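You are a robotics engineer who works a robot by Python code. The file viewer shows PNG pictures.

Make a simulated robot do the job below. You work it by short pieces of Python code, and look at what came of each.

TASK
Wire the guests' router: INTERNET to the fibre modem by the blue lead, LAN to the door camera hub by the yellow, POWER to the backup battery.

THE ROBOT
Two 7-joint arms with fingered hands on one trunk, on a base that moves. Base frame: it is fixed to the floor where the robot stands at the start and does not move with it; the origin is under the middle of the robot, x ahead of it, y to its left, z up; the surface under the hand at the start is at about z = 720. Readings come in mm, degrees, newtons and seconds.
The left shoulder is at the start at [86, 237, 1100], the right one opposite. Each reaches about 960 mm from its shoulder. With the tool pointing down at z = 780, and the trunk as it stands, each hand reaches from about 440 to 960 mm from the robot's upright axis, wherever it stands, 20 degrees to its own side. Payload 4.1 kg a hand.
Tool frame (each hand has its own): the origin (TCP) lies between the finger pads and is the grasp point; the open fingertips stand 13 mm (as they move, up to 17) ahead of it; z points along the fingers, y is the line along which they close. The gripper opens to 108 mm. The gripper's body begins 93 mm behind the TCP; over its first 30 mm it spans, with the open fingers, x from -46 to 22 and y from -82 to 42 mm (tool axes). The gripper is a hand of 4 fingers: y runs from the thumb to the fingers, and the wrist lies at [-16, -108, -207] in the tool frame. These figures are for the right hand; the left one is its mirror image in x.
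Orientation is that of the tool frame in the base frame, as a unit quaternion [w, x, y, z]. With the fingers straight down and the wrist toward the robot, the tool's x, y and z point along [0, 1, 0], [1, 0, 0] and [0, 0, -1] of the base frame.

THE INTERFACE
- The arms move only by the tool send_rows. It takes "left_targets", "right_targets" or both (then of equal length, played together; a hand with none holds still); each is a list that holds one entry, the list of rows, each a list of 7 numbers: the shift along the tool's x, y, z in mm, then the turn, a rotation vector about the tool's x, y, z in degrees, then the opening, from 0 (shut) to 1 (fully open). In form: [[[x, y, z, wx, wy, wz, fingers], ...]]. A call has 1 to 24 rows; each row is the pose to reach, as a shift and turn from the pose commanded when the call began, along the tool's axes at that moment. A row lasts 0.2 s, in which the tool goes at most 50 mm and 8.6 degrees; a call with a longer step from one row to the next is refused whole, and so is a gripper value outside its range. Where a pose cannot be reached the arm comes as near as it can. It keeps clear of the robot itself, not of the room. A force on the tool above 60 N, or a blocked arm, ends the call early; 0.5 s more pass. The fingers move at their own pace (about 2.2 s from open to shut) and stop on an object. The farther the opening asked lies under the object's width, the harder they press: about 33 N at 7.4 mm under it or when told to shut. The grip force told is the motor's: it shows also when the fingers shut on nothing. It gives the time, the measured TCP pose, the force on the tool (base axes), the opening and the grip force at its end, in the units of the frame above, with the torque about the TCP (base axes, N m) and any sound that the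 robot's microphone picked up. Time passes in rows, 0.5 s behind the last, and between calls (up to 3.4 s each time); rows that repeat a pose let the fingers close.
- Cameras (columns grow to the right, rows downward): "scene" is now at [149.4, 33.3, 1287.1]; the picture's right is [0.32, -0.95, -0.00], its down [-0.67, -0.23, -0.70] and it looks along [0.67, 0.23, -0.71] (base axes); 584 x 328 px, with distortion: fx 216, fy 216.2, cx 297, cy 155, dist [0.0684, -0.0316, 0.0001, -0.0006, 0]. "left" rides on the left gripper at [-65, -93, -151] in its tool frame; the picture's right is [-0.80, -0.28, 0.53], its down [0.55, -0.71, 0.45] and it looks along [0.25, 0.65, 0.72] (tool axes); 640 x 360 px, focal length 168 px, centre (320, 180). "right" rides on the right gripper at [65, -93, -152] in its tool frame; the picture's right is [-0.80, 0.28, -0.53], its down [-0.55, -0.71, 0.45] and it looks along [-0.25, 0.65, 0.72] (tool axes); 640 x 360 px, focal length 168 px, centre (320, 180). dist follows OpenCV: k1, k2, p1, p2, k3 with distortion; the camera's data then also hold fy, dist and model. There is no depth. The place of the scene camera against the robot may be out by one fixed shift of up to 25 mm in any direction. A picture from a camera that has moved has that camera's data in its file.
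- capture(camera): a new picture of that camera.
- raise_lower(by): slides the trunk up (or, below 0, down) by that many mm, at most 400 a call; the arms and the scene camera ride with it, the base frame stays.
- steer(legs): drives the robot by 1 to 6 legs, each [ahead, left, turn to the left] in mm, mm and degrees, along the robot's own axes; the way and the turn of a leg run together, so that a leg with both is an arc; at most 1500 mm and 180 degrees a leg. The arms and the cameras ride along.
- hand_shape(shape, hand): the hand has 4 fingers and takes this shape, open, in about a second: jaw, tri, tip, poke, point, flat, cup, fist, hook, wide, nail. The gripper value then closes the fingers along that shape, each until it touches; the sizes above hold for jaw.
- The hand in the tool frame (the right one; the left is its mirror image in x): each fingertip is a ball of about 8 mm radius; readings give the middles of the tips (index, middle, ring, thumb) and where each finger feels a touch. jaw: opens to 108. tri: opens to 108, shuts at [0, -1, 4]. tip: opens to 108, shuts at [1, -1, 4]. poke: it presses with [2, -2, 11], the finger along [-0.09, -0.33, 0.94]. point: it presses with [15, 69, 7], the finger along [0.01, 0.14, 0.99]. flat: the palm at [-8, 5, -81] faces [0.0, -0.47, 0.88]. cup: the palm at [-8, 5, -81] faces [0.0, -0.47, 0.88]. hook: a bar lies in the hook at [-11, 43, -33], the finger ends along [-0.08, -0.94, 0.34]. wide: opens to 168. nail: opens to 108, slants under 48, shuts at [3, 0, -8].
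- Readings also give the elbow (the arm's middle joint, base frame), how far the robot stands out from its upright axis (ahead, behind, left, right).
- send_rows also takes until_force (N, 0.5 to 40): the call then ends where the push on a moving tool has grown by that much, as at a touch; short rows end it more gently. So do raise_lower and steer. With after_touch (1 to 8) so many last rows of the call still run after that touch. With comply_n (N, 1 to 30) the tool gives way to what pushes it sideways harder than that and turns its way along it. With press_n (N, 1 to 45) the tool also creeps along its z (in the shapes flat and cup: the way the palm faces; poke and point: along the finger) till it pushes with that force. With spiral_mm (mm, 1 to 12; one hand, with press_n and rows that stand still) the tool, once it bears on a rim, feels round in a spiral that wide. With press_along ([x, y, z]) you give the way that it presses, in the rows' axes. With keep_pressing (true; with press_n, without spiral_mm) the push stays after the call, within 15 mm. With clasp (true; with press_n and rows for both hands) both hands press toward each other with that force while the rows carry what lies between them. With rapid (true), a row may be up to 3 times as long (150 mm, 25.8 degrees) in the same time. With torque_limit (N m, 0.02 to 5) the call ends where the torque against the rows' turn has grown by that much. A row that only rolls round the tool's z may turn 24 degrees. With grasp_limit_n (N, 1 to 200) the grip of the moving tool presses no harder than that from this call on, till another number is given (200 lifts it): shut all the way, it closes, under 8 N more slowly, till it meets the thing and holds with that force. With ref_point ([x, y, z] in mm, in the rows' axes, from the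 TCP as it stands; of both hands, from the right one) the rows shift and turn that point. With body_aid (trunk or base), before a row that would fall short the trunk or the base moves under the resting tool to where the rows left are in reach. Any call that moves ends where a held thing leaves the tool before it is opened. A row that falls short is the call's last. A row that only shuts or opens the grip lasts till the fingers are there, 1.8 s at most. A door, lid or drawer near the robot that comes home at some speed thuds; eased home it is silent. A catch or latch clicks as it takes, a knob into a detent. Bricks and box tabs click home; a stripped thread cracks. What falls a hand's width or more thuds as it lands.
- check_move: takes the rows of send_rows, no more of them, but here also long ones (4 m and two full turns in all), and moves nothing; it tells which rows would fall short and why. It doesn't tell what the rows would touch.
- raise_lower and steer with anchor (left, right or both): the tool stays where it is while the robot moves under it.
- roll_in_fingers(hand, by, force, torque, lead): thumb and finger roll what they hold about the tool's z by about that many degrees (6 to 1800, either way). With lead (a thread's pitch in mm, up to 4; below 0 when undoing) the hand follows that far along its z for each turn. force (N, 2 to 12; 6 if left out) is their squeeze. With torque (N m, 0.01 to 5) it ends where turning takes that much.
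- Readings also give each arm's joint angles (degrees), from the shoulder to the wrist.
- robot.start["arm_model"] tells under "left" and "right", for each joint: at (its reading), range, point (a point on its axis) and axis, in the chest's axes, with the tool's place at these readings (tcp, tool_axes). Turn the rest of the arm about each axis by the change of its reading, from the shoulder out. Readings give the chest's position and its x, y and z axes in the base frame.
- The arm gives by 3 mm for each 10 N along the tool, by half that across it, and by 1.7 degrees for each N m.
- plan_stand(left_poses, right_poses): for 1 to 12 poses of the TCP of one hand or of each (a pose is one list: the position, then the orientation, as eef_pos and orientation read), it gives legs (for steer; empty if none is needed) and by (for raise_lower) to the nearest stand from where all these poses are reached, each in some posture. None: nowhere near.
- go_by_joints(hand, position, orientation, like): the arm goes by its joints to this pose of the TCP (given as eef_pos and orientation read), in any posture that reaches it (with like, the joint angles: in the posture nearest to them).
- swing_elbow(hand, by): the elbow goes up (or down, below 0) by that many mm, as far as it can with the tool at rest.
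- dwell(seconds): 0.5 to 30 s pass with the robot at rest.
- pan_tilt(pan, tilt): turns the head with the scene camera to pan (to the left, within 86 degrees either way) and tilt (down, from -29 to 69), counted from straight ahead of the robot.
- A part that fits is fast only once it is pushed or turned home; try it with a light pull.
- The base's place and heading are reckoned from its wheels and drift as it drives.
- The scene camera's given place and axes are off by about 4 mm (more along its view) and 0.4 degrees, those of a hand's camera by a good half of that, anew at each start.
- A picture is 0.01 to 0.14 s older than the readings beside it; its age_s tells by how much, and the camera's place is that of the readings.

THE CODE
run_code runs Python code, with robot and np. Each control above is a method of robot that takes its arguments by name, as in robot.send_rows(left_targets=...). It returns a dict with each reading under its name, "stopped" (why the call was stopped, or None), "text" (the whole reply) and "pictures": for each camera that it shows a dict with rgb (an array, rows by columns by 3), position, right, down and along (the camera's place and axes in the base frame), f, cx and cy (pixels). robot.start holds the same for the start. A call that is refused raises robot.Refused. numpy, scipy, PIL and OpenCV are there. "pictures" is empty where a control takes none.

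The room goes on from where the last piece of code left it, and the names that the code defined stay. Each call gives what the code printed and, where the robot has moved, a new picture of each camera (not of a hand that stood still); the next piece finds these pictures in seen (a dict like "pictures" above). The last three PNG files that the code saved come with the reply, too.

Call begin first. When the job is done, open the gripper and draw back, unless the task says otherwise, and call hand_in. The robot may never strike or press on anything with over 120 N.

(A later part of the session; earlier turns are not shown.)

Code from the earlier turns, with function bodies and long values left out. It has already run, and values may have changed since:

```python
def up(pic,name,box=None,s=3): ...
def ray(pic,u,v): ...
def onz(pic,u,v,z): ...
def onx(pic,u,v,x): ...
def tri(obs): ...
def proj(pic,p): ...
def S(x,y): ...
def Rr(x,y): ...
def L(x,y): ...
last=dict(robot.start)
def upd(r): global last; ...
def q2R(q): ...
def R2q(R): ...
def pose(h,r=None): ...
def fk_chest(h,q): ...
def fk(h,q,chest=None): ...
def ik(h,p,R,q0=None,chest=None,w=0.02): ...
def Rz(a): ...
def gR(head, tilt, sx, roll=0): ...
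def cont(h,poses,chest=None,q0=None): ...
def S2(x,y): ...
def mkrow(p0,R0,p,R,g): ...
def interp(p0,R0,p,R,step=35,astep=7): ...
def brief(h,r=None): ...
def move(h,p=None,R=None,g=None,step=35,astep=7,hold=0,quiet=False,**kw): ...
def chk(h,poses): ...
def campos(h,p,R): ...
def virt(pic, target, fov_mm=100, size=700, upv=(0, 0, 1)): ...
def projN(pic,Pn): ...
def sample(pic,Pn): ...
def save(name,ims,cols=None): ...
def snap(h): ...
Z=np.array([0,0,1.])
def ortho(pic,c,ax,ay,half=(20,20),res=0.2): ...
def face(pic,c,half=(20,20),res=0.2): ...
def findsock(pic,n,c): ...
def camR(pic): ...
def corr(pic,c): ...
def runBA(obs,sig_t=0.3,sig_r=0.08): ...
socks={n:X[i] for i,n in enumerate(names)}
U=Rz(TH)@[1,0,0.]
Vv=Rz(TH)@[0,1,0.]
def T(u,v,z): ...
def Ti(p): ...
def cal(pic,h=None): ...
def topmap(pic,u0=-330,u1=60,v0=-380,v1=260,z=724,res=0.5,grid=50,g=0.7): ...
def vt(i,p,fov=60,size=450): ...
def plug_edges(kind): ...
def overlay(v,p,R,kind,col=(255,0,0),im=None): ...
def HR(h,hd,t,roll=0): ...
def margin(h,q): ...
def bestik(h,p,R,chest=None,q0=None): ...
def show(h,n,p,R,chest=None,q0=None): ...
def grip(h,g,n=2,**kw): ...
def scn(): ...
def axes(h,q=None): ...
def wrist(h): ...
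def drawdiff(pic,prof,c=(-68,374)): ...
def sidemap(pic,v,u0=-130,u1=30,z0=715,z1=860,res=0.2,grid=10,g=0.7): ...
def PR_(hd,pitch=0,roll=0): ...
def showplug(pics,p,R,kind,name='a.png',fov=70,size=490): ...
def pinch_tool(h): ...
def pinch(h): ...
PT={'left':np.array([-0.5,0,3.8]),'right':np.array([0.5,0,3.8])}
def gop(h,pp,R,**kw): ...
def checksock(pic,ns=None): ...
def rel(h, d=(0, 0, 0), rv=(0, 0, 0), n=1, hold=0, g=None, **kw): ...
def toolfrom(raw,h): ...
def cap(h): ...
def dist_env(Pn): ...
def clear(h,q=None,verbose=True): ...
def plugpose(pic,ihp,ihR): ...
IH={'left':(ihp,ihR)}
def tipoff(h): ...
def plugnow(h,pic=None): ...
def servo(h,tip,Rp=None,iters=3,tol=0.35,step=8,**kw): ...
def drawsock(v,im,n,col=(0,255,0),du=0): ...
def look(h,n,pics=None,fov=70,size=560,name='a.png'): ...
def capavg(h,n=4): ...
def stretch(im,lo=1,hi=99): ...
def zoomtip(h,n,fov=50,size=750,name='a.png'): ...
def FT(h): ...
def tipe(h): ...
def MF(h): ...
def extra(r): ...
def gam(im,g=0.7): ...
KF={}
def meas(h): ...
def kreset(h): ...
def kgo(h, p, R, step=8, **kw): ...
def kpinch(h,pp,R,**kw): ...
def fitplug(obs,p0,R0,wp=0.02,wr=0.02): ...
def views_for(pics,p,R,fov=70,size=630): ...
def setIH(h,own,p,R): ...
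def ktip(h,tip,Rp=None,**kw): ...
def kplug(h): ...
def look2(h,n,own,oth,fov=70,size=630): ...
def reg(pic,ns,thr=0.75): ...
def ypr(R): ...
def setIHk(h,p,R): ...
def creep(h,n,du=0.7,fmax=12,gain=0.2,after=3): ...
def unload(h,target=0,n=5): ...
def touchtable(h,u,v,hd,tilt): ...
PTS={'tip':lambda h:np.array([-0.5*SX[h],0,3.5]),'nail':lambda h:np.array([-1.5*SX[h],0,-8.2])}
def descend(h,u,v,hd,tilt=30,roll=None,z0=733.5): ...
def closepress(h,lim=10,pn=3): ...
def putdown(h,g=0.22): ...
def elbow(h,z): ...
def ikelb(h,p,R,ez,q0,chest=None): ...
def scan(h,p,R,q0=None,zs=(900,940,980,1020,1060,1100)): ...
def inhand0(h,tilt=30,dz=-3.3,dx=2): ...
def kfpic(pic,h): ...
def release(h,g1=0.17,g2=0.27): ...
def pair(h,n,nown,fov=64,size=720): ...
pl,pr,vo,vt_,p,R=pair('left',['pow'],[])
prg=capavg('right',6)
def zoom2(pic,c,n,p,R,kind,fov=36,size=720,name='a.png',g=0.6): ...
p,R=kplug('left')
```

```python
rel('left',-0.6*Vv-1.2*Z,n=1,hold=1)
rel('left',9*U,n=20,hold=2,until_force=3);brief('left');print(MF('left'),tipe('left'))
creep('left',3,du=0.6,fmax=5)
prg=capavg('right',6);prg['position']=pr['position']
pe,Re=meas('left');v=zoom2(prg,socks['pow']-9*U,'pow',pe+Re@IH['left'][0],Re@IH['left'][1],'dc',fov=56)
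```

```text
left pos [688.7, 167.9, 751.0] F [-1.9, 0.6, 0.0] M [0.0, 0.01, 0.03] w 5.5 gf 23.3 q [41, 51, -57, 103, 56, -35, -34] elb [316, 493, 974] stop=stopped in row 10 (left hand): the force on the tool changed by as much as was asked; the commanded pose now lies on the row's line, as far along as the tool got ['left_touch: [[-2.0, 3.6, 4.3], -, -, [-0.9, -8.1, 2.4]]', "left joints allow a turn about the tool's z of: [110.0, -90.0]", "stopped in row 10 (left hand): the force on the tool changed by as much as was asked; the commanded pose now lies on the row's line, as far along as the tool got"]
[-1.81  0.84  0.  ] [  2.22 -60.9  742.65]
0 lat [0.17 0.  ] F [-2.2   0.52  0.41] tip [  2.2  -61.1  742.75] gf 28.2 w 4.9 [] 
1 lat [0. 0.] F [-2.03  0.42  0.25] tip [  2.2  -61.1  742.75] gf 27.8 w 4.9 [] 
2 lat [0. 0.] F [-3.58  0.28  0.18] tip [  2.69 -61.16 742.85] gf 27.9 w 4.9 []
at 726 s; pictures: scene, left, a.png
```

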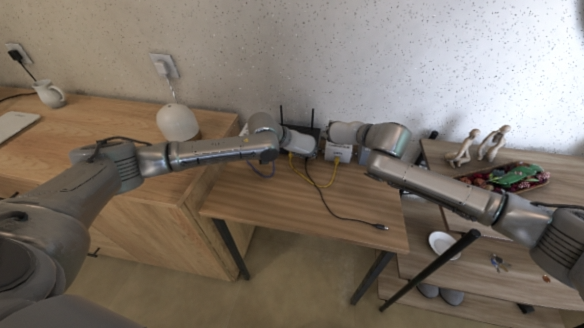

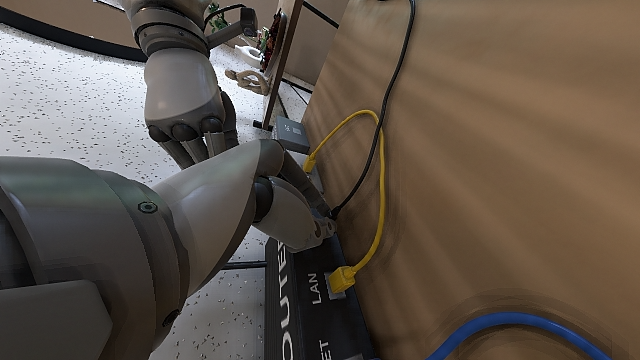

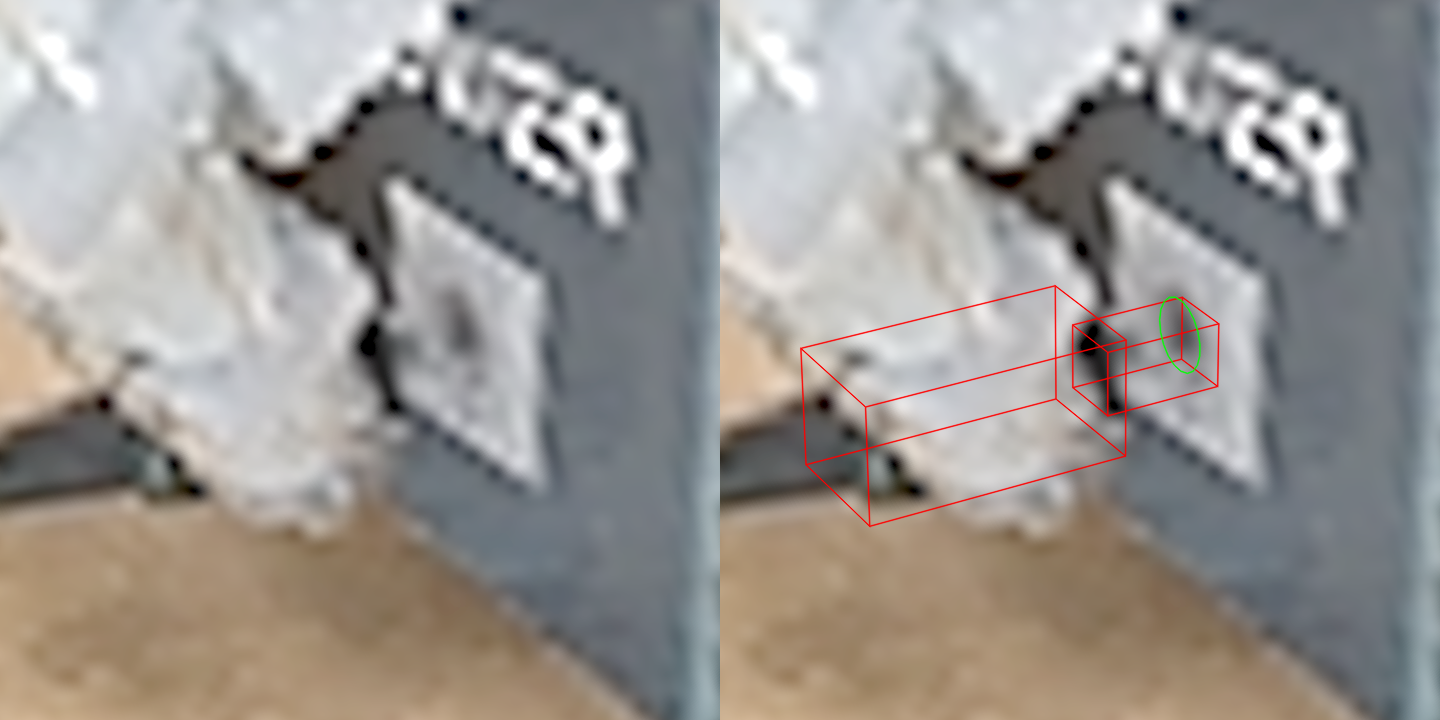

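```python
brief('left'); brief('right')
print(tipe('left'))
```

```text
left pos [689.2, 167.7, 751.2] F [-3.5, 0.7, 0.0] M [-0.01, 0.02, 0.03] w 4.9 gf 27.9 q [41, 51, -57, 103, 56, -35, -34] elb [316, 493, 974] stop=None ['left_touch: [[-0.8, 4.8, 4.2], -, -, [-1.3, -8.0, 2.4]]', "left joints allow a turn about the tool's z of: [110.0, -90.0]"]
right pos [750.1, 81.4, 842.0] F [0.2, 0.5, -0.2] M [0.02, 0.01, 0.0] w 21.1 gf 0.1 q [57, 29, -71, 89, 24, -21, -28] elb [415, -345, 977] stop=None ['left_touch: [[-0.8, 4.8, 4.2], -, -, [-1.3, -8.0, 2.4]]', "left joints allow a turn about the tool's z of: [110.0, -90.0]"]
[  2.69 -61.16 742.85]
at 726 s; pictures: none, as the robot has not moved
```

```python
prg=capavg('right',6);prg['position']=pr['position']
p,R=kplug('left')
pe,Re=pose('left');p=pe+Re@IH['left'][0];R=Re@IH['left'][1]
v=zoom2(prg,socks['pow']-6*U,'pow',p,R,'dc',fov=30)
```

```text
at 726 s; pictures: a.png
```

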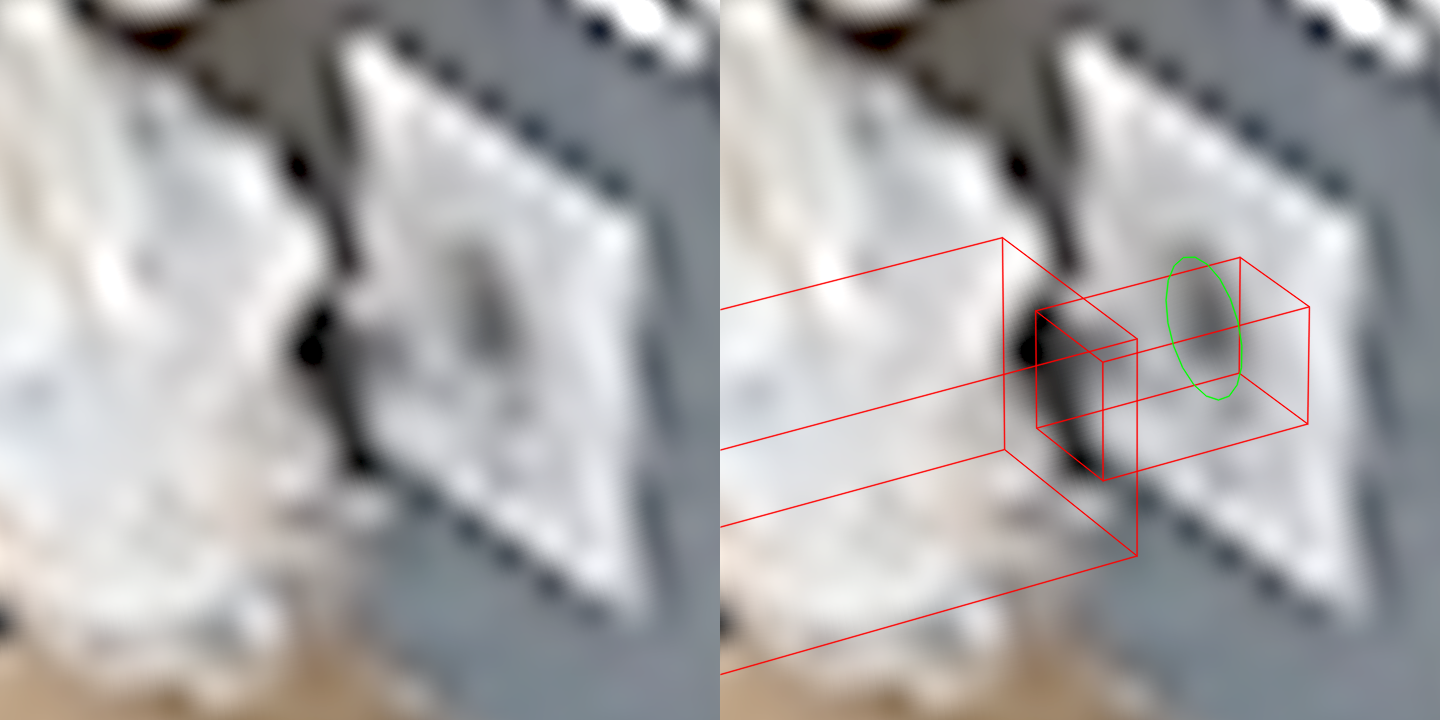

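```python
s=creep('left',6,du=0.6,fmax=8)
```

```text
0 lat [0. 0.] F [-3.49  0.82  0.06] tip [  3.38 -60.55 742.65] gf 27.7 w 5.4 [] 
1 lat [0.16 0.  ] F [-4.17  0.57  0.44] tip [  3.56 -60.67 742.85] gf 28.4 w 4.6 [] 
2 lat [0. 0.] F [-4.5   0.01  0.09] tip [  2.22 -60.   742.93] gf 27.6 w 4.9 [] 
3 lat [0. 0.] F [-5.53  0.61  0.62] tip [  4.92 -61.14 743.31] gf 28.2 w 5.0 [] 
4 lat [0.12 0.12] F [-6.33  0.73  0.8 ] tip [  5.15 -61.63 743.64] gf 28.0 w 5.0 [] 
5 lat [0.15 0.16] F [-7.29  0.04  0.64] tip [  5.67 -60.69 743.34] gf 28.0 w 4.8 []
at 734 s; pictures: scene
```

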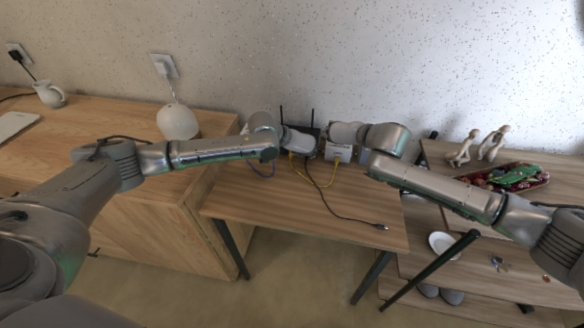

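```python
prg0=prg
prg=capavg('right',6);prg['position']=pr['position']
pe,Re=pose('left');p=pe+Re@IH['left'][0];R=Re@IH['left'][1]
v=zoom2(prg,socks['pow']-6*U,'pow',p,R,'dc',fov=30)
v0=virt(prg0,socks['pow']-10*U,50,720);v1=virt(prg,socks['pow']-10*U,50,720)
save('b.png',[gam(stretch(v0['rgb'],0.2,99.5),0.8),gam(stretch(v1['rgb'],0.2,99.5),0.8)])
pl=capavg('left',5);v2=virt(pl,socks['pow']-10*U,60,720)
save('c.png',[gam(stretch(v2['rgb'],0.2,99.5),0.8)])
```

```text
at 734 s; pictures: a.png, b.png, c.png
```

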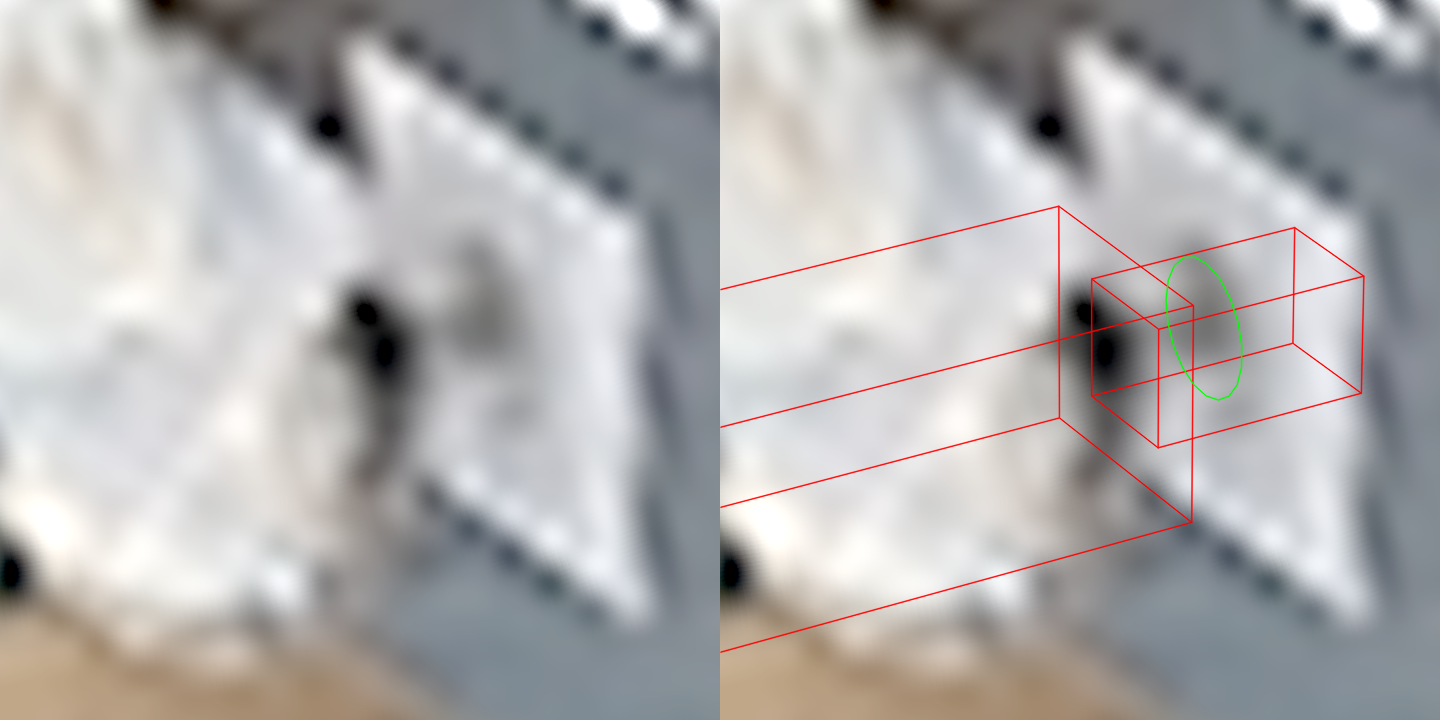

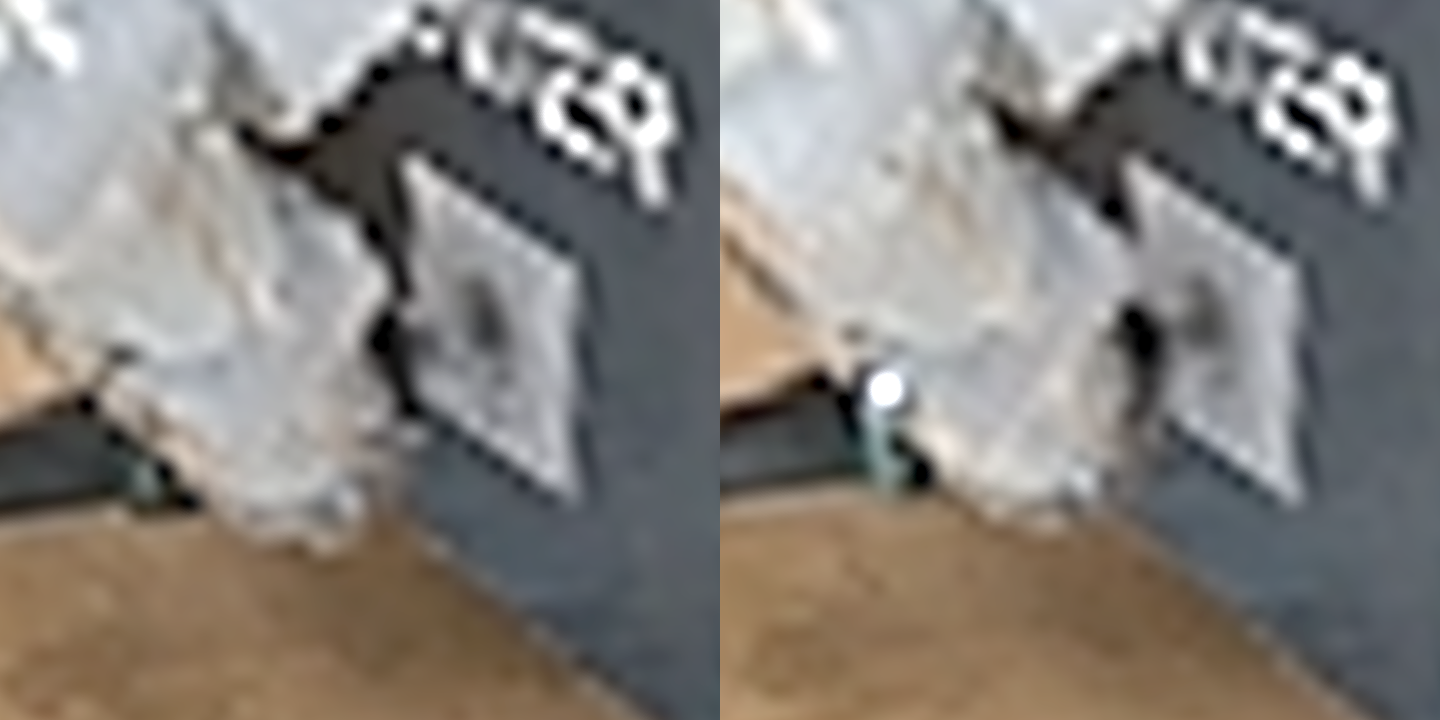

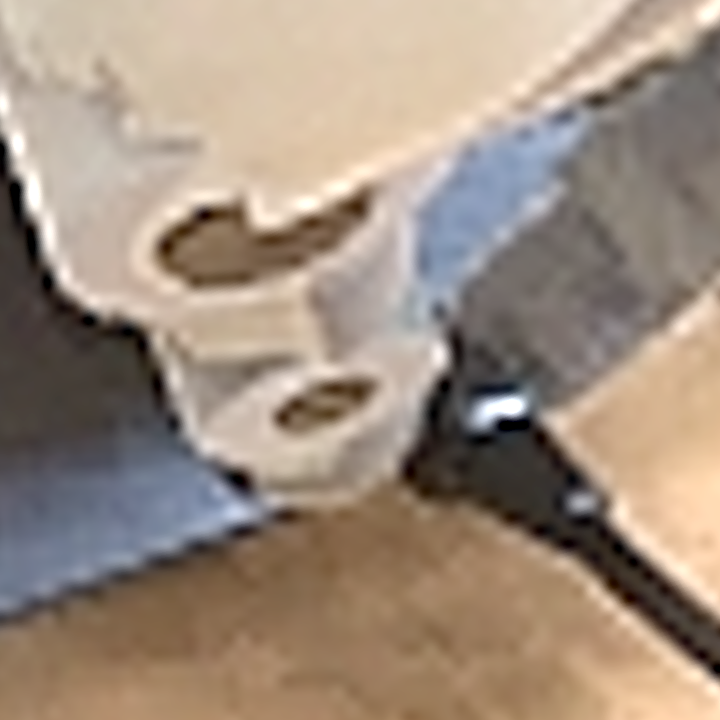

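```python
s=creep('left',12,du=0.7,fmax=15)
```

```text
0 lat [0.   0.13] F [-7.39  0.53  0.8 ] tip [  5.67 -60.69 743.34] gf 28.0 w 4.8 [] 
1 lat [0.   0.16] F [-8.85  0.87  0.92] tip [  6.15 -60.78 743.84] gf 28.1 w 4.9 [] 
2 lat [0.17 0.18] F [-9.55  1.41  0.9 ] tip [  5.58 -61.05 744.44] gf 28.1 w 4.9 [] 
3 lat [0.28 0.18] F [-11.31   1.43   1.23] tip [  6.44 -60.65 743.94] gf 28.0 w 4.9 [] 
4 lat [0.29 0.25] F [-11.29   0.69   0.89] tip [  6.95 -60.69 744.69] gf 27.6 w 4.8 [] 
5 lat [0.14 0.18] F [-11.46   0.33   0.91] tip [  7.05 -60.7  744.69] gf 27.7 w 4.9 [] 
6 lat [0.   0.18] F [-7.82 -0.6   0.2 ] tip [  8.99 -60.55 744.19] gf 28.0 w 4.9 ['heard: snap'] 
7 lat [-0.12  0.  ] F [-7.57 -0.67 -0.43] tip [  8.99 -60.55 744.19] gf 28.4 w 4.9 [] 
8 lat [-0.13  0.  ] F [-8.87 -0.07  0.16] tip [ 10.06 -61.59 745.19] gf 28.4 w 4.8 [] 
9 lat [0. 0.] F [-9.97 -0.71  0.14] tip [ 10.57 -61.56 744.69] gf 28.1 w 5.1 []
at 747 s; pictures: scene, left
```

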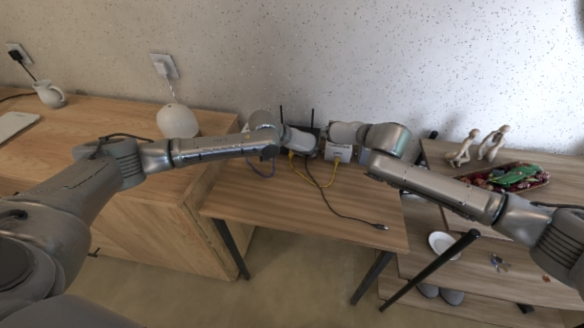

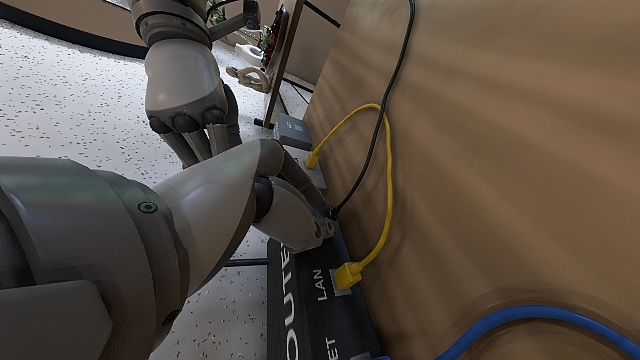

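```python
s=creep('left',3,du=0.6,fmax=14)
prg=capavg('right',6);prg['position']=pr['position']
pe,Re=pose('left');p=pe+Re@IH['left'][0];R=Re@IH['left'][1]
v=zoom2(prg,socks['pow']-6*U,'pow',p,R,'dc',fov=40)
brief('left')
```

```text
0 lat [-0.14  0.  ] F [-9.35 -1.2  -0.15] tip [ 10.57 -61.56 744.69] gf 28.0 w 5.1 [] 
1 lat [-0.24  0.  ] F [-11.53  -1.42  -0.33] tip [ 10.3  -59.61 744.14] gf 28.0 w 5.1 [] 
2 lat [-0.28  0.  ] F [-12.56  -0.05  -0.21] tip [ 10.38 -59.82 744.04] gf 27.7 w 5.1 [] 
left pos [696.7, 170.1, 752.6] F [-12.2, -1.0, 0.2] M [-0.06, 0.04, 0.04] w 5.1 gf 27.7 q [42, 51, -57, 101, 59, -34, -36] elb [322, 488, 977] stop=None ['left_touch: [[-1.3, 3.7, 4.1], -, -, [-1.5, -8.4, 2.3]]', "left joints allow a turn about the tool's z of: [110.0, -90.0]"]
at 750 s; pictures: scene, a.png
```

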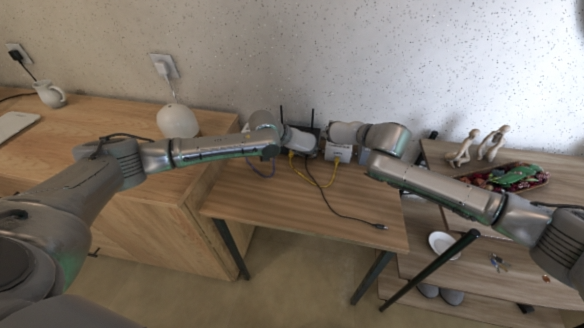

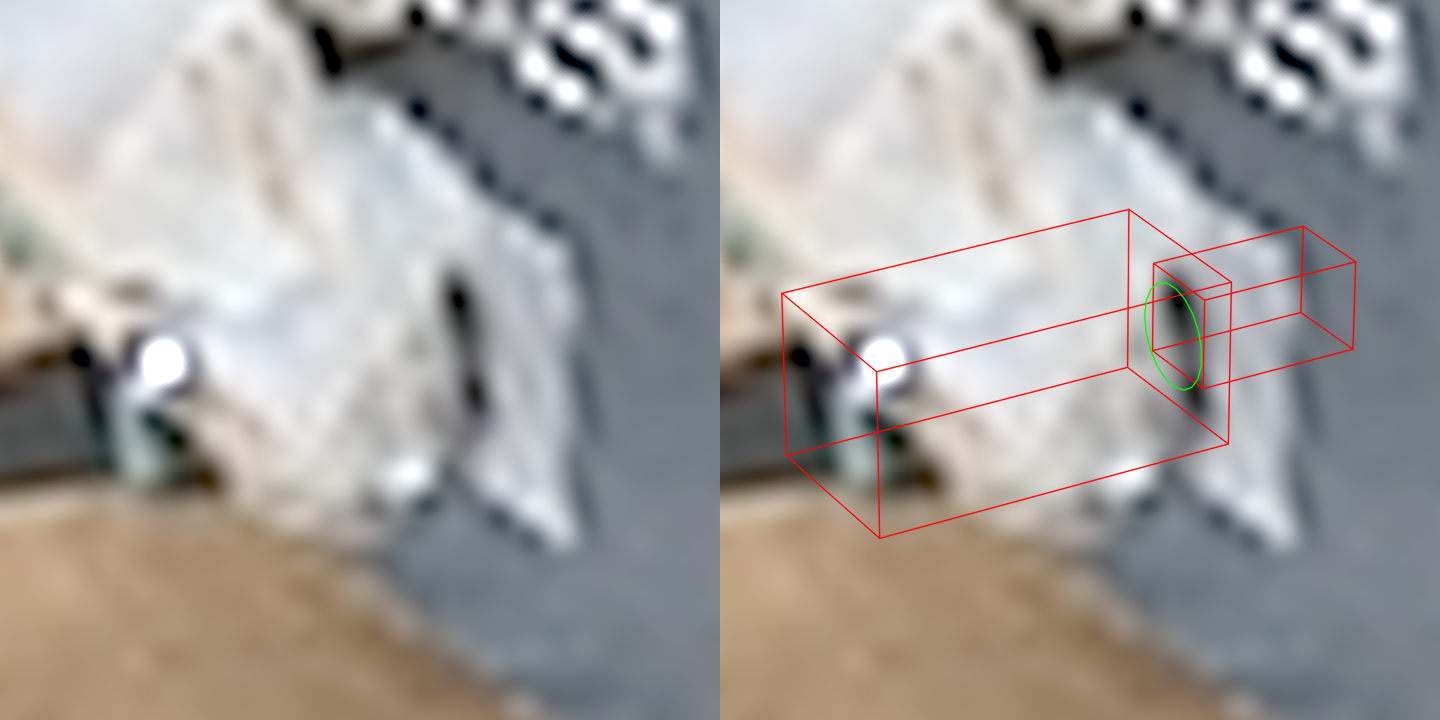

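```python
unload('left',0);unload('left',2.5);unload('left',1.0)
grip('left',0.14,n=2);brief('left')
rel('left',-3*U+1*Z,n=2,until_force=3);print(MF('left'))
rel('left',-6*U+20*Z,n=6,until_force=3);brief('left')
prg=capavg('right',6);prg['position']=pr['position']
v=virt(prg,socks['pow']-10*U,55,720);save('a.png',[gam(stretch(v['rgb'],0.2,99.5),0.8)])
```

```text
F [ 0.69 -1.1  -0.82] tip [  8.65 -60.34 744.09] []
  F [ 3.2  -0.45 -1.28] tip [  8.85 -61.17 743.09] []
  F [ 1.75 -0.21  0.58] tip [  8.74 -61.24 742.79] []
left pos [694.6, 168.6, 751.1] F [0.7, 0.3, -0.2] M [0.01, 0.01, 0.0] w 14.2 gf 0.0 q [42, 51, -57, 102, 57, -34, -35] elb [319, 488, 975] stop=None ["left joints allow a turn about the tool's z of: [110.0, -90.0]"]
[1.   1.48 0.  ]
left pos [687.3, 167.5, 772.9] F [-0.7, 0.3, -0.5] M [0.02, 0.01, 0.01] w 13.5 gf 0.1 q [42, 52, -56, 106, 56, -37, -32] elb [313, 497, 984] stop=None ["left joints allow a turn about the tool's z of: [240.0, -100.0]"]
at 772 s; pictures: scene, left, a.png
```

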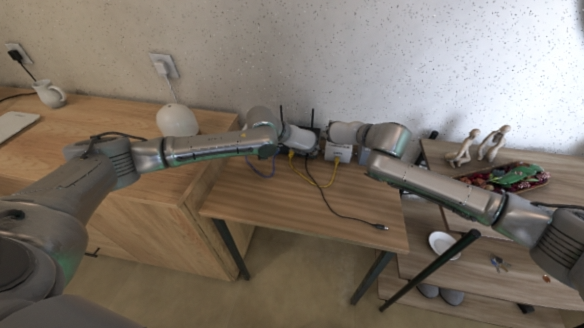

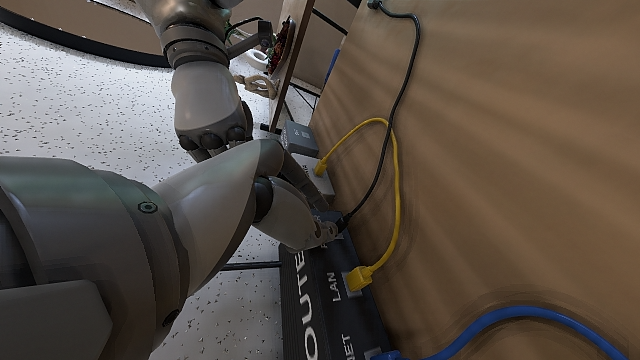

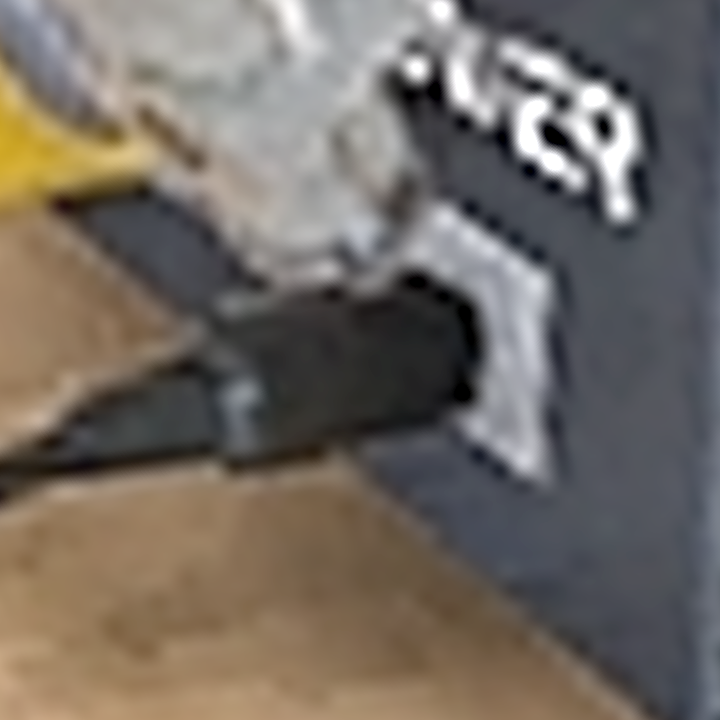

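```python
print(PT, PTS)
rel('left',-25*U+25*Z,n=4,until_force=4);brief('left')
rel('left',-10*U+60*Z+30*Vv,n=4);brief('left');print(clear('left'))
```

```text
{'left': array([-0.5,  0. ,  3.5]), 'right': array([ 1.5,  0. , -8.2])} {'tip': <function <lambda> at 0x7f3d5add76a0>, 'nail': <function <lambda> at 0x7f3d5aa3b560>}
left pos [660.4, 162.6, 796.4] F [0.1, 0.0, -0.4] M [0.01, -0.02, 0.0] w 13.5 gf 0.0 q [40, 55, -54, 113, 53, -40, -27] elb [302, 510, 990] stop=None ["left joints allow a turn about the tool's z of: [240.0, -100.0]"]
left pos [647.3, 191.1, 857.7] F [-0.3, 0.0, -0.4] M [0.02, 0.04, -0.02] w 13.5 gf 0.1 q [43, 63, -52, 120, 60, -41, -27] elb [294, 539, 1035] stop=None ["left joints allow a turn about the tool's z of: [230.0, -140.0]"]
   clear left [('cab', (169, 12)), ('diff', (180, 12)), ('wall', (200, 4))]
169
at 775 s; pictures: scene, left
```

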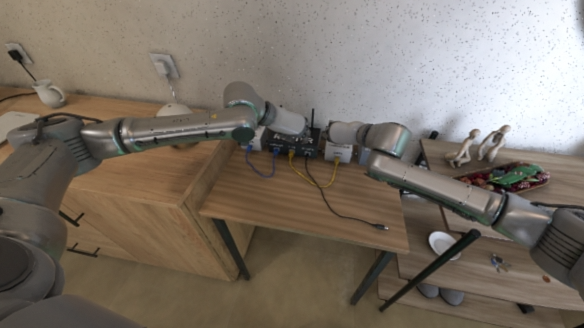

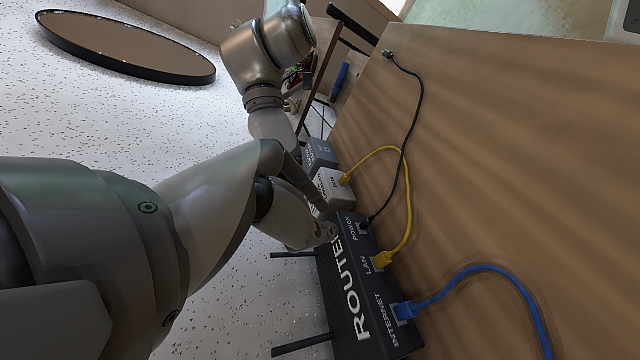

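```python
pl=capavg('left',4);prr=capavg('right',4)
save('a.png',[topmap(pl,-300,20,-380,-20,z=725,res=0.5,grid=50),topmap(prr,-300,20,-380,-20,z=725,res=0.5,grid=50)])
R=HR('right',-88,30,4)
for z in (760,):
    print(z);scan('right',T(-236,-308,z),R,q0=last['right_joint angles'],zs=(980,1020,1060,1100,1140))
```

```text
760
980 [  58.   34.  -96.  125.   13. -112.   86.] 0.0   clear right [('post', (94, 12)), ('table', (119, 2)), ('shelf', (131, 12))]
1020 [  65.   34. -103.  126.   18. -109.   94.] 0.0   clear right [('post', (110, 12)), ('table', (119, 2)), ('shelf', (146, 12))]
1060 [  72.   33. -110.  127.   23. -106.  102.] 0.0   clear right [('table', (119, 2)), ('post', (133, 12)), ('tray', (165, 12))]
1100 [  80.   32. -117.  127.   28. -102.  109.] 0.0   clear right [('table', (119, 2)), ('post', (160, 12)), ('tray', (180, 12))]
1140 [  87.   29. -124.  128.   31.  -97.  117.] 0.0   clear right [('table', (119, 2)), ('post', (182, 9)), ('tray', (202, 12))]
at 775 s; pictures: a.png
```

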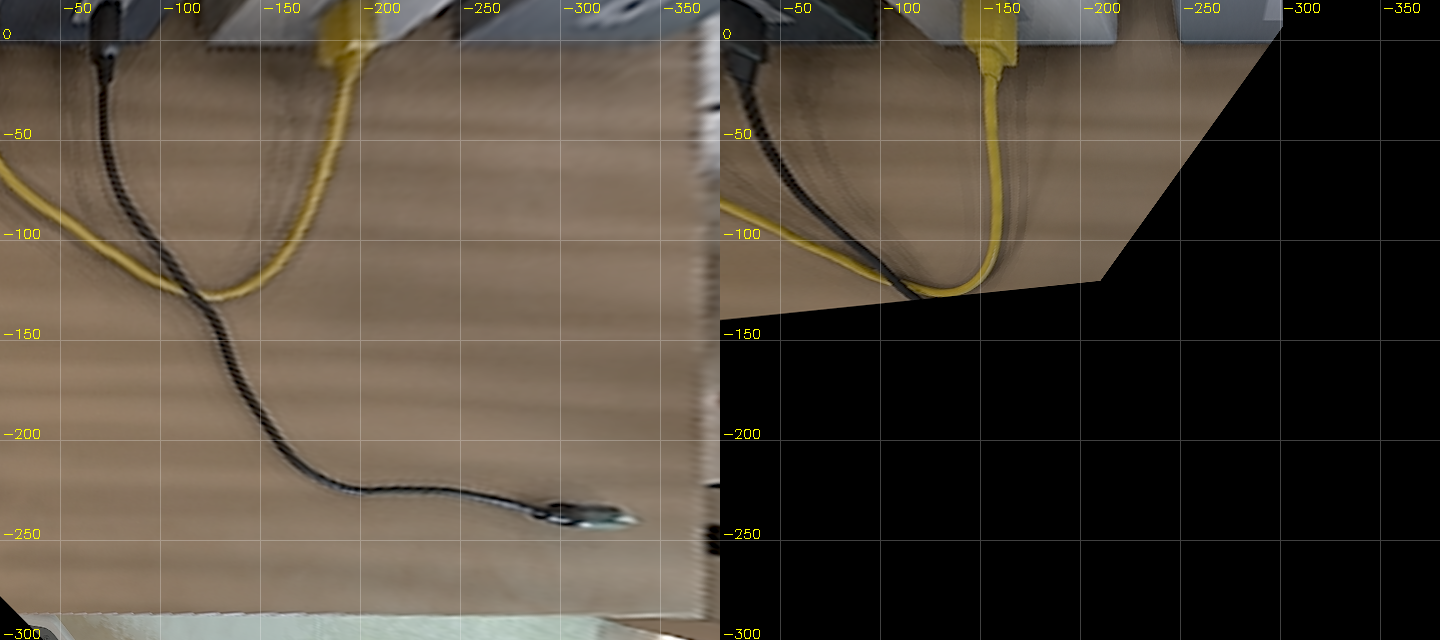

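```python
move('right',T(-40,-175,870),HR('right',0,45,4));clear('right')
move('right',T(-140,-230,860),HR('right',-30,32,4));clear('right')
elbow('right',1070)
upd(robot.hand_shape(shape='tip',hand='right'));PT['right']=PTS['tip']('right');print(PT)
grip('right',0.25,n=2);brief('right');print(last['right_fingertips'])
R=HR('right',-97,30,4)
scan('right',T(-238,-310,728),R,q0=last['right_joint angles'],zs=(1020,1060,1100,1140))
```

```text
right pos [684.6, 56.2, 870.5] F [0.3, -0.7, -0.2] M [-0.01, 0.0, -0.01] w 21.1 gf 0.1 q [59, 37, -70, 106, 34, -36, -17] elb [412, -385, 1009] stop=None ["right joints allow a turn about the tool's z of: [70.0, -250.0]"]
   err [-1.5  1.5  0.5] 0.3
   clear right [('post', (114, 12)), ('tray', (138, 12)), ('shelf', (148, 12))]
right pos [596.0, -13.8, 859.8] F [0.2, 0.5, -0.3] M [0.01, -0.04, -0.02] w 21.1 gf 0.1 q [47, 36, -62, 125, 19, -71, 13] elb [366, -401, 945] stop=None ["right joints allow a turn about the tool's z of: [120.0, -260.0]"]
   err [ 2.  -1.1 -0.2] 0.2
   clear right [('post', (102, 12)), ('shelf', (140, 12)), ('tray', (161, 12))]
   elbow [ 413. -426. 1069.] [ 66.  46. -86. 125.  16. -60.  37.] []
   clear right [('post', (154, 9)), ('shelf', (187, 8)), ('tray', (190, 12))]
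{'left': array([-0.5,  0. ,  3.5]), 'right': array([0.5, 0. , 3.5])}
right pos [595.8, -13.7, 859.7] F [0.0, -0.1, -0.1] M [0.05, 0.01, -0.02] w 24.9 gf 0.1 q [66, 46, -86, 125, 16, -60, 37] elb [413, -426, 1069] stop=None ["right joints allow a turn about the tool's z of: [120.0, -260.0]"]
[[0.0, 19.9, 4.7], [-10.0, -3.6, -49.6], [-27.5, -8.1, -59.4], [-0.1, -20.5, 3.0]]
1020 [  67.   30. -107.  120.   25. -110.  105.] 0.0   clear right [('table', (82, 2)), ('post', (103, 12)), ('shelf', (135, 12))]
1060 [  74.   29. -114.  121.   31. -106.  113.] 0.0   clear right [('table', (82, 2)), ('post', (128, 12)), ('tray', (156, 12))]
1100 [  82.   26. -120.  122.   36. -101.  120.] 0.0   clear right [('table', (82, 2)), ('post', (159, 12)), ('tray', (174, 12))]
1140 [  89.   22. -128.  122.   41.  -94.  127.] 0.0   clear right [('table', (82, 2)), ('post', (186, 9)), ('tray', (200, 12))]
at 782 s; pictures: scene, right
```

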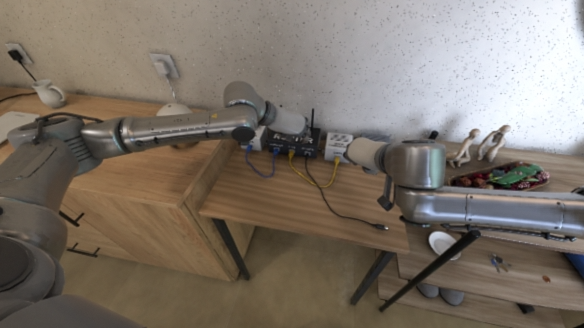

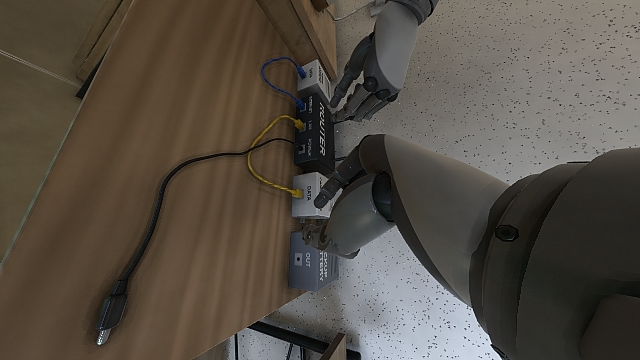

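```python
print([ (j['range']) for j in robot.start['arm_model']['right']['joints']] if 'joints' in robot.start['arm_model']['right'] else robot.start['arm_model']['right'])
move('right',T(-195,-275,835),HR('right',-65,30,4));clear('right')
elbow('right',1100)
gop('right',T(-238,-310,790),HR('right',-97,30,4));clear('right')
elbow('right',1095)
prr=capavg('right',4)
save('a.png',[topmap(prr,-280,-190,-360,-250,z=725.5,res=0.15,grid=10)])
```

```text
{'at': [87.33, 55.16, -53.08, 113.86, -109.88, 97.14, -107.05], 'range': [[-66.0, 170.0], [-23.0, 147.0], [-147.0, 147.0], [2.0, 144.0], [-164.0, 164.0], [-115.0, 115.0], [-172.0, 172.0]], 'point': [[65.8, -166.7, 0.4], [87.5, -234.2, 20.2], [177.8, -303.0, 37.4], [405.1, -439.1, 88.9], [450.8, -346.4, 127.1], [436.2, -114.3, 151.2], [469.6, -114.3, 107.5]], 'axis': [[-0.0011, -0.9556, 0.2946], [-0.043, -0.2943, -0.9548], [0.7869, -0.5989, 0.1492], [-0.3354, -0.2121, 0.9179], [0.1554, 0.9485, 0.276], [-0.7597, 0.2934, -0.5804], [0.6073, 0.0007, -0.7945]], 'slides': [False, False, False, False, False, False, False], 'tcp': [545.8, -98.0, -55.0], 'tool_axes': [[-0.0002, 1.0, 0.0007], [1.0, 0.0002, 0.0068], [0.0068, 0.0007, -1.0]]}
right pos [545.5, -64.9, 834.2] F [-0.1, 0.2, 0.2] M [-0.04, 0.03, 0.02] w 25.5 gf 0.0 q [59, 38, -85, 130, 10, -98, 60] elb [405, -395, 1000] stop=None ["right joints allow a turn about the tool's z of: [20.0, -260.0]"]
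   err [ 0.3 -0.6 -0.8] 0.1
   clear right [('post', (121, 12)), ('shelf', (159, 12)), ('tray', (170, 12))]
   elbow [ 440. -379. 1095.] [  75.   40. -102.  131.   16.  -92.   78.] []
   clear right [('post', (171, 10)), ('table', (193, 2)), ('tray', (200, 12))]
right pos [506.5, -103.0, 795.4] F [-0.3, 0.1, -0.7] M [0.01, 0.0, -0.02] w 25.5 gf 0.1 q [71, 32, -101, 128, 31, -116, 104] elb [446, -340, 1056] stop=None ["right joints allow a turn about the tool's z of: [50.0, -280.0]"]
   err [-0.3  0.2  2.1] 0.2
   clear right [('post', (146, 12)), ('table', (152, 2)), ('tray', (174, 12))]
   elbow [ 459. -329. 1084.] [  76.   32. -105.  129.   35. -112.  109.] []
   clear right [('table', (151, 2)), ('post', (165, 12)), ('tray', (186, 12))]
at 787 s; pictures: scene, right, a.png
```

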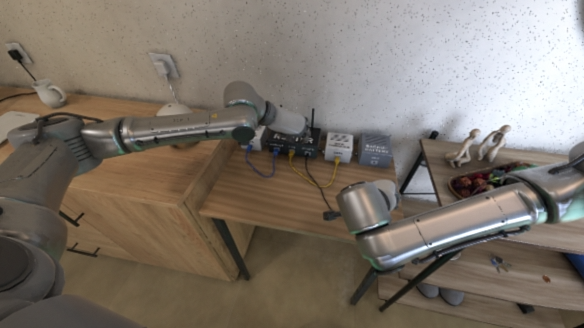

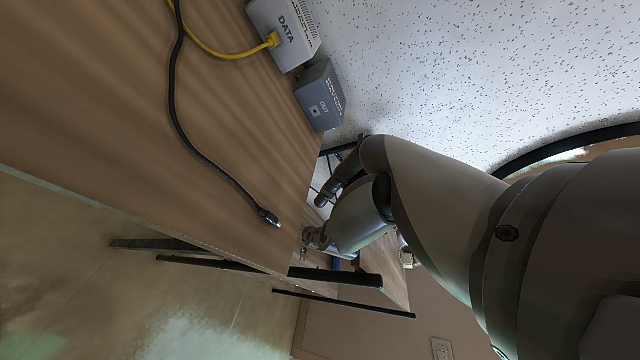

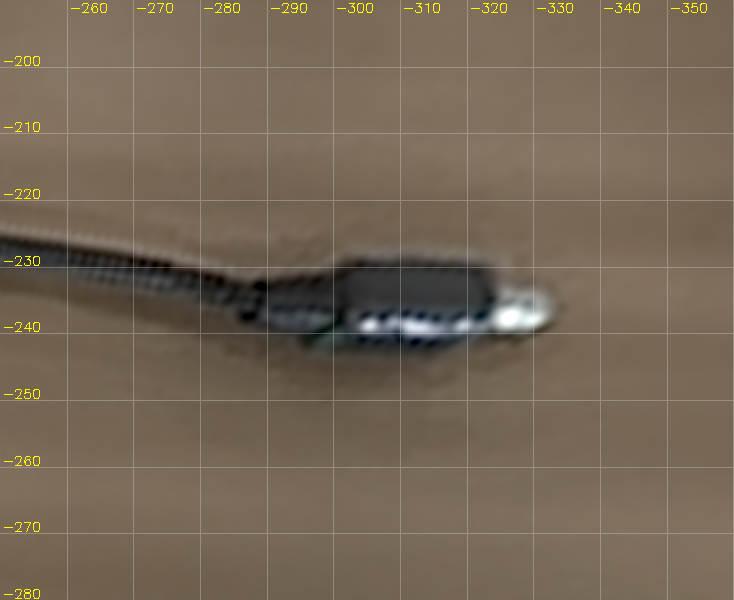

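```python
gop('right',T(-236,-309,756),HR('right',-92,30,4));clear('right')
elbow('right',1100)
kreset('right');prr=kfpic(capavg('right',5),'right')
save('a.png',[topmap(prr,-280,-190,-360,-250,z=725.5,res=0.15,grid=10)])
pl=capavg('left',4)
showplug([prr,pl],T(-235.7,-311,725.5),PR_(-92),'dc',name='b.png',fov=80)
print(Ti(pinch('right')))
```

```text
right pos [507.2, -103.2, 759.6] F [-0.2, 0.7, 0.0] M [0.0, -0.01, -0.02] w 25.5 gf 0.0 q [78, 31, -113, 127, 30, -106, 110] elb [458, -321, 1084] stop=None ["right joints allow a turn about the tool's z of: [50.0, -90.0]"]
   err [-1.3 -1.2  0.3] 0.4
   clear right [('table', (118, 2)), ('post', (152, 12)), ('tray', (175, 12))]
   elbow [ 465. -311. 1104.] [  81.   30. -116.  127.   32. -104.  113.] []
   clear right [('table', (119, 2)), ('post', (165, 12)), ('tray', (183, 12))]
[-237.45 -310.05  757.29]
at 788 s; pictures: scene, right, a.png, b.png
```

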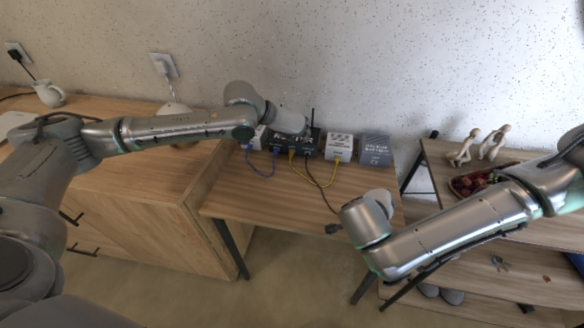

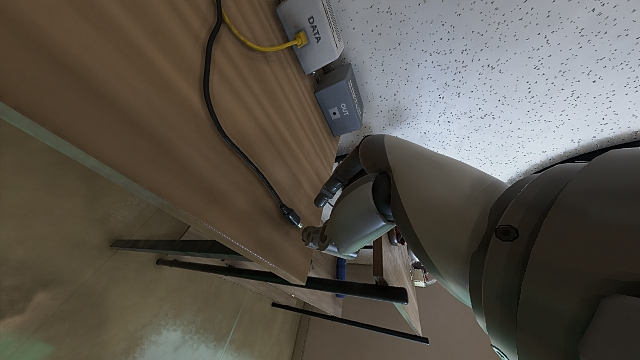

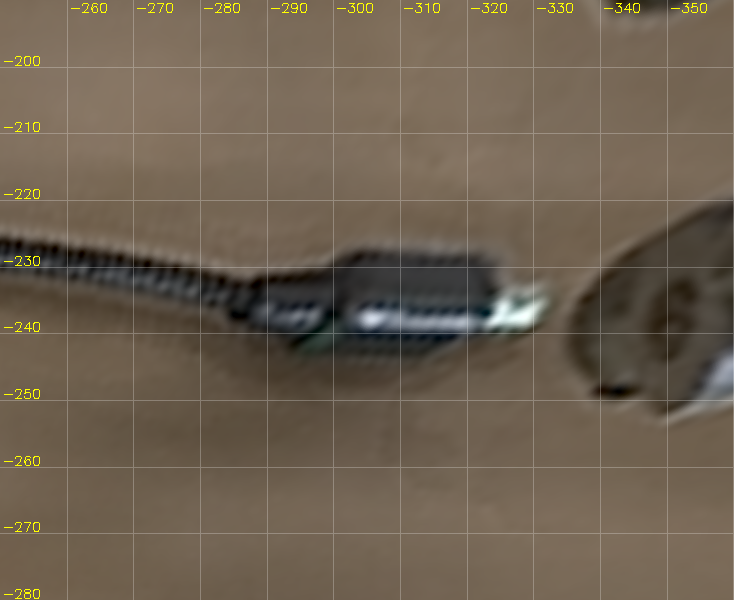

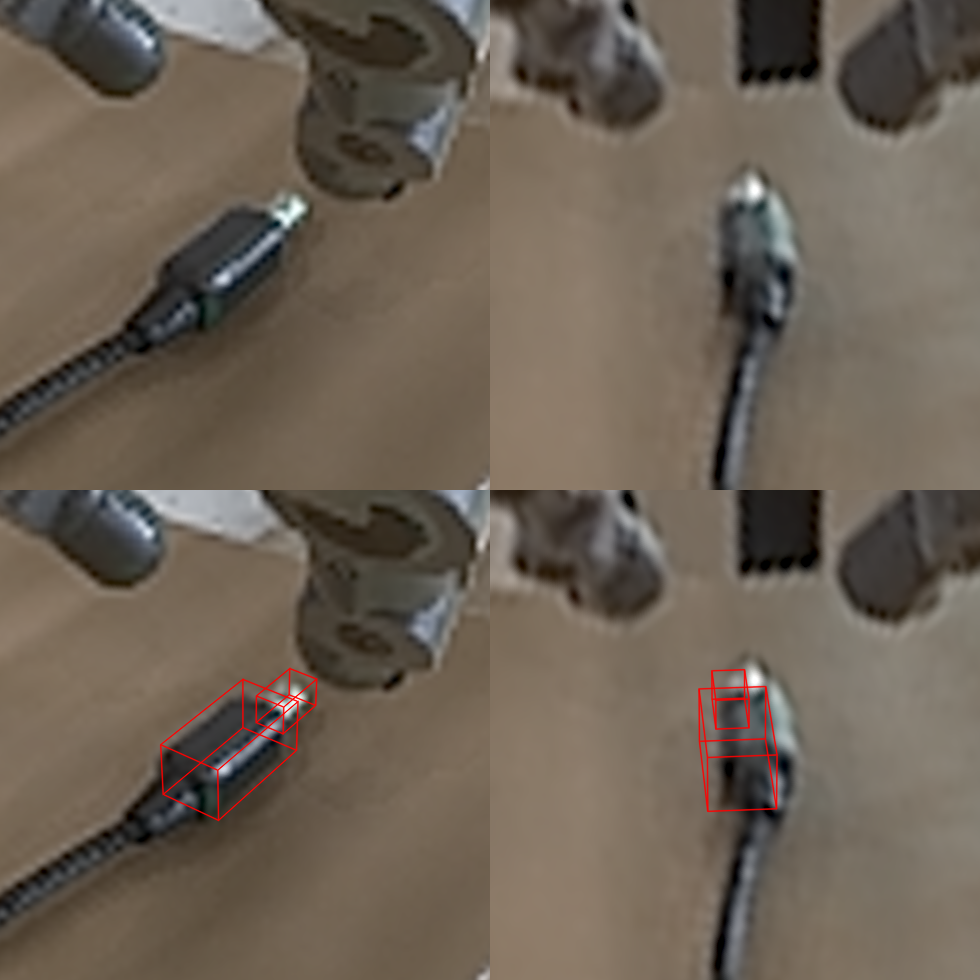

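```python
descend('right',-236.3,-308.0,-90.5,30,roll=4)
clear('right')
prr=capavg('right',4);pl=capavg('left',4)
showplug([prr,pl],T(-235.7,-311,725.5),PR_(-90.5),'dc',name='b.png',fov=80)
```

```text
meas-target [ 0.03 -0.17 -0.13] ang 0.22
   meas-target [ 0.04 -0.1   0.28] ang 0.18
   meas-target [ 0.15 -0.41  0.06] ang 0.12
right pos [508.2, -100.8, 735.5] F [1.1, -0.1, -0.5] M [0.01, -0.01, 0.0] w 26.6 gf 0.1 q [78, 29, -118, 124, 28, -102, 112] elb [460, -308, 1086] stop=stopped in row 6 (right hand): the force on the tool changed by as much as was asked; the commanded pose now lies on the row's line, as far along as the tool got ["right joints allow a turn about the tool's z of: [50.0, -90.0]", "stopped in row 6 (right hand): the force on the tool changed by as much as was asked; the commanded pose now lies on the row's line, as far along as the tool got"]
pinch [-235.87 -307.79  732.07]
   clear right [('table', (95, 2)), ('post', (145, 12)), ('tray', (168, 12))]
at 793 s; pictures: scene, right, b.png
```

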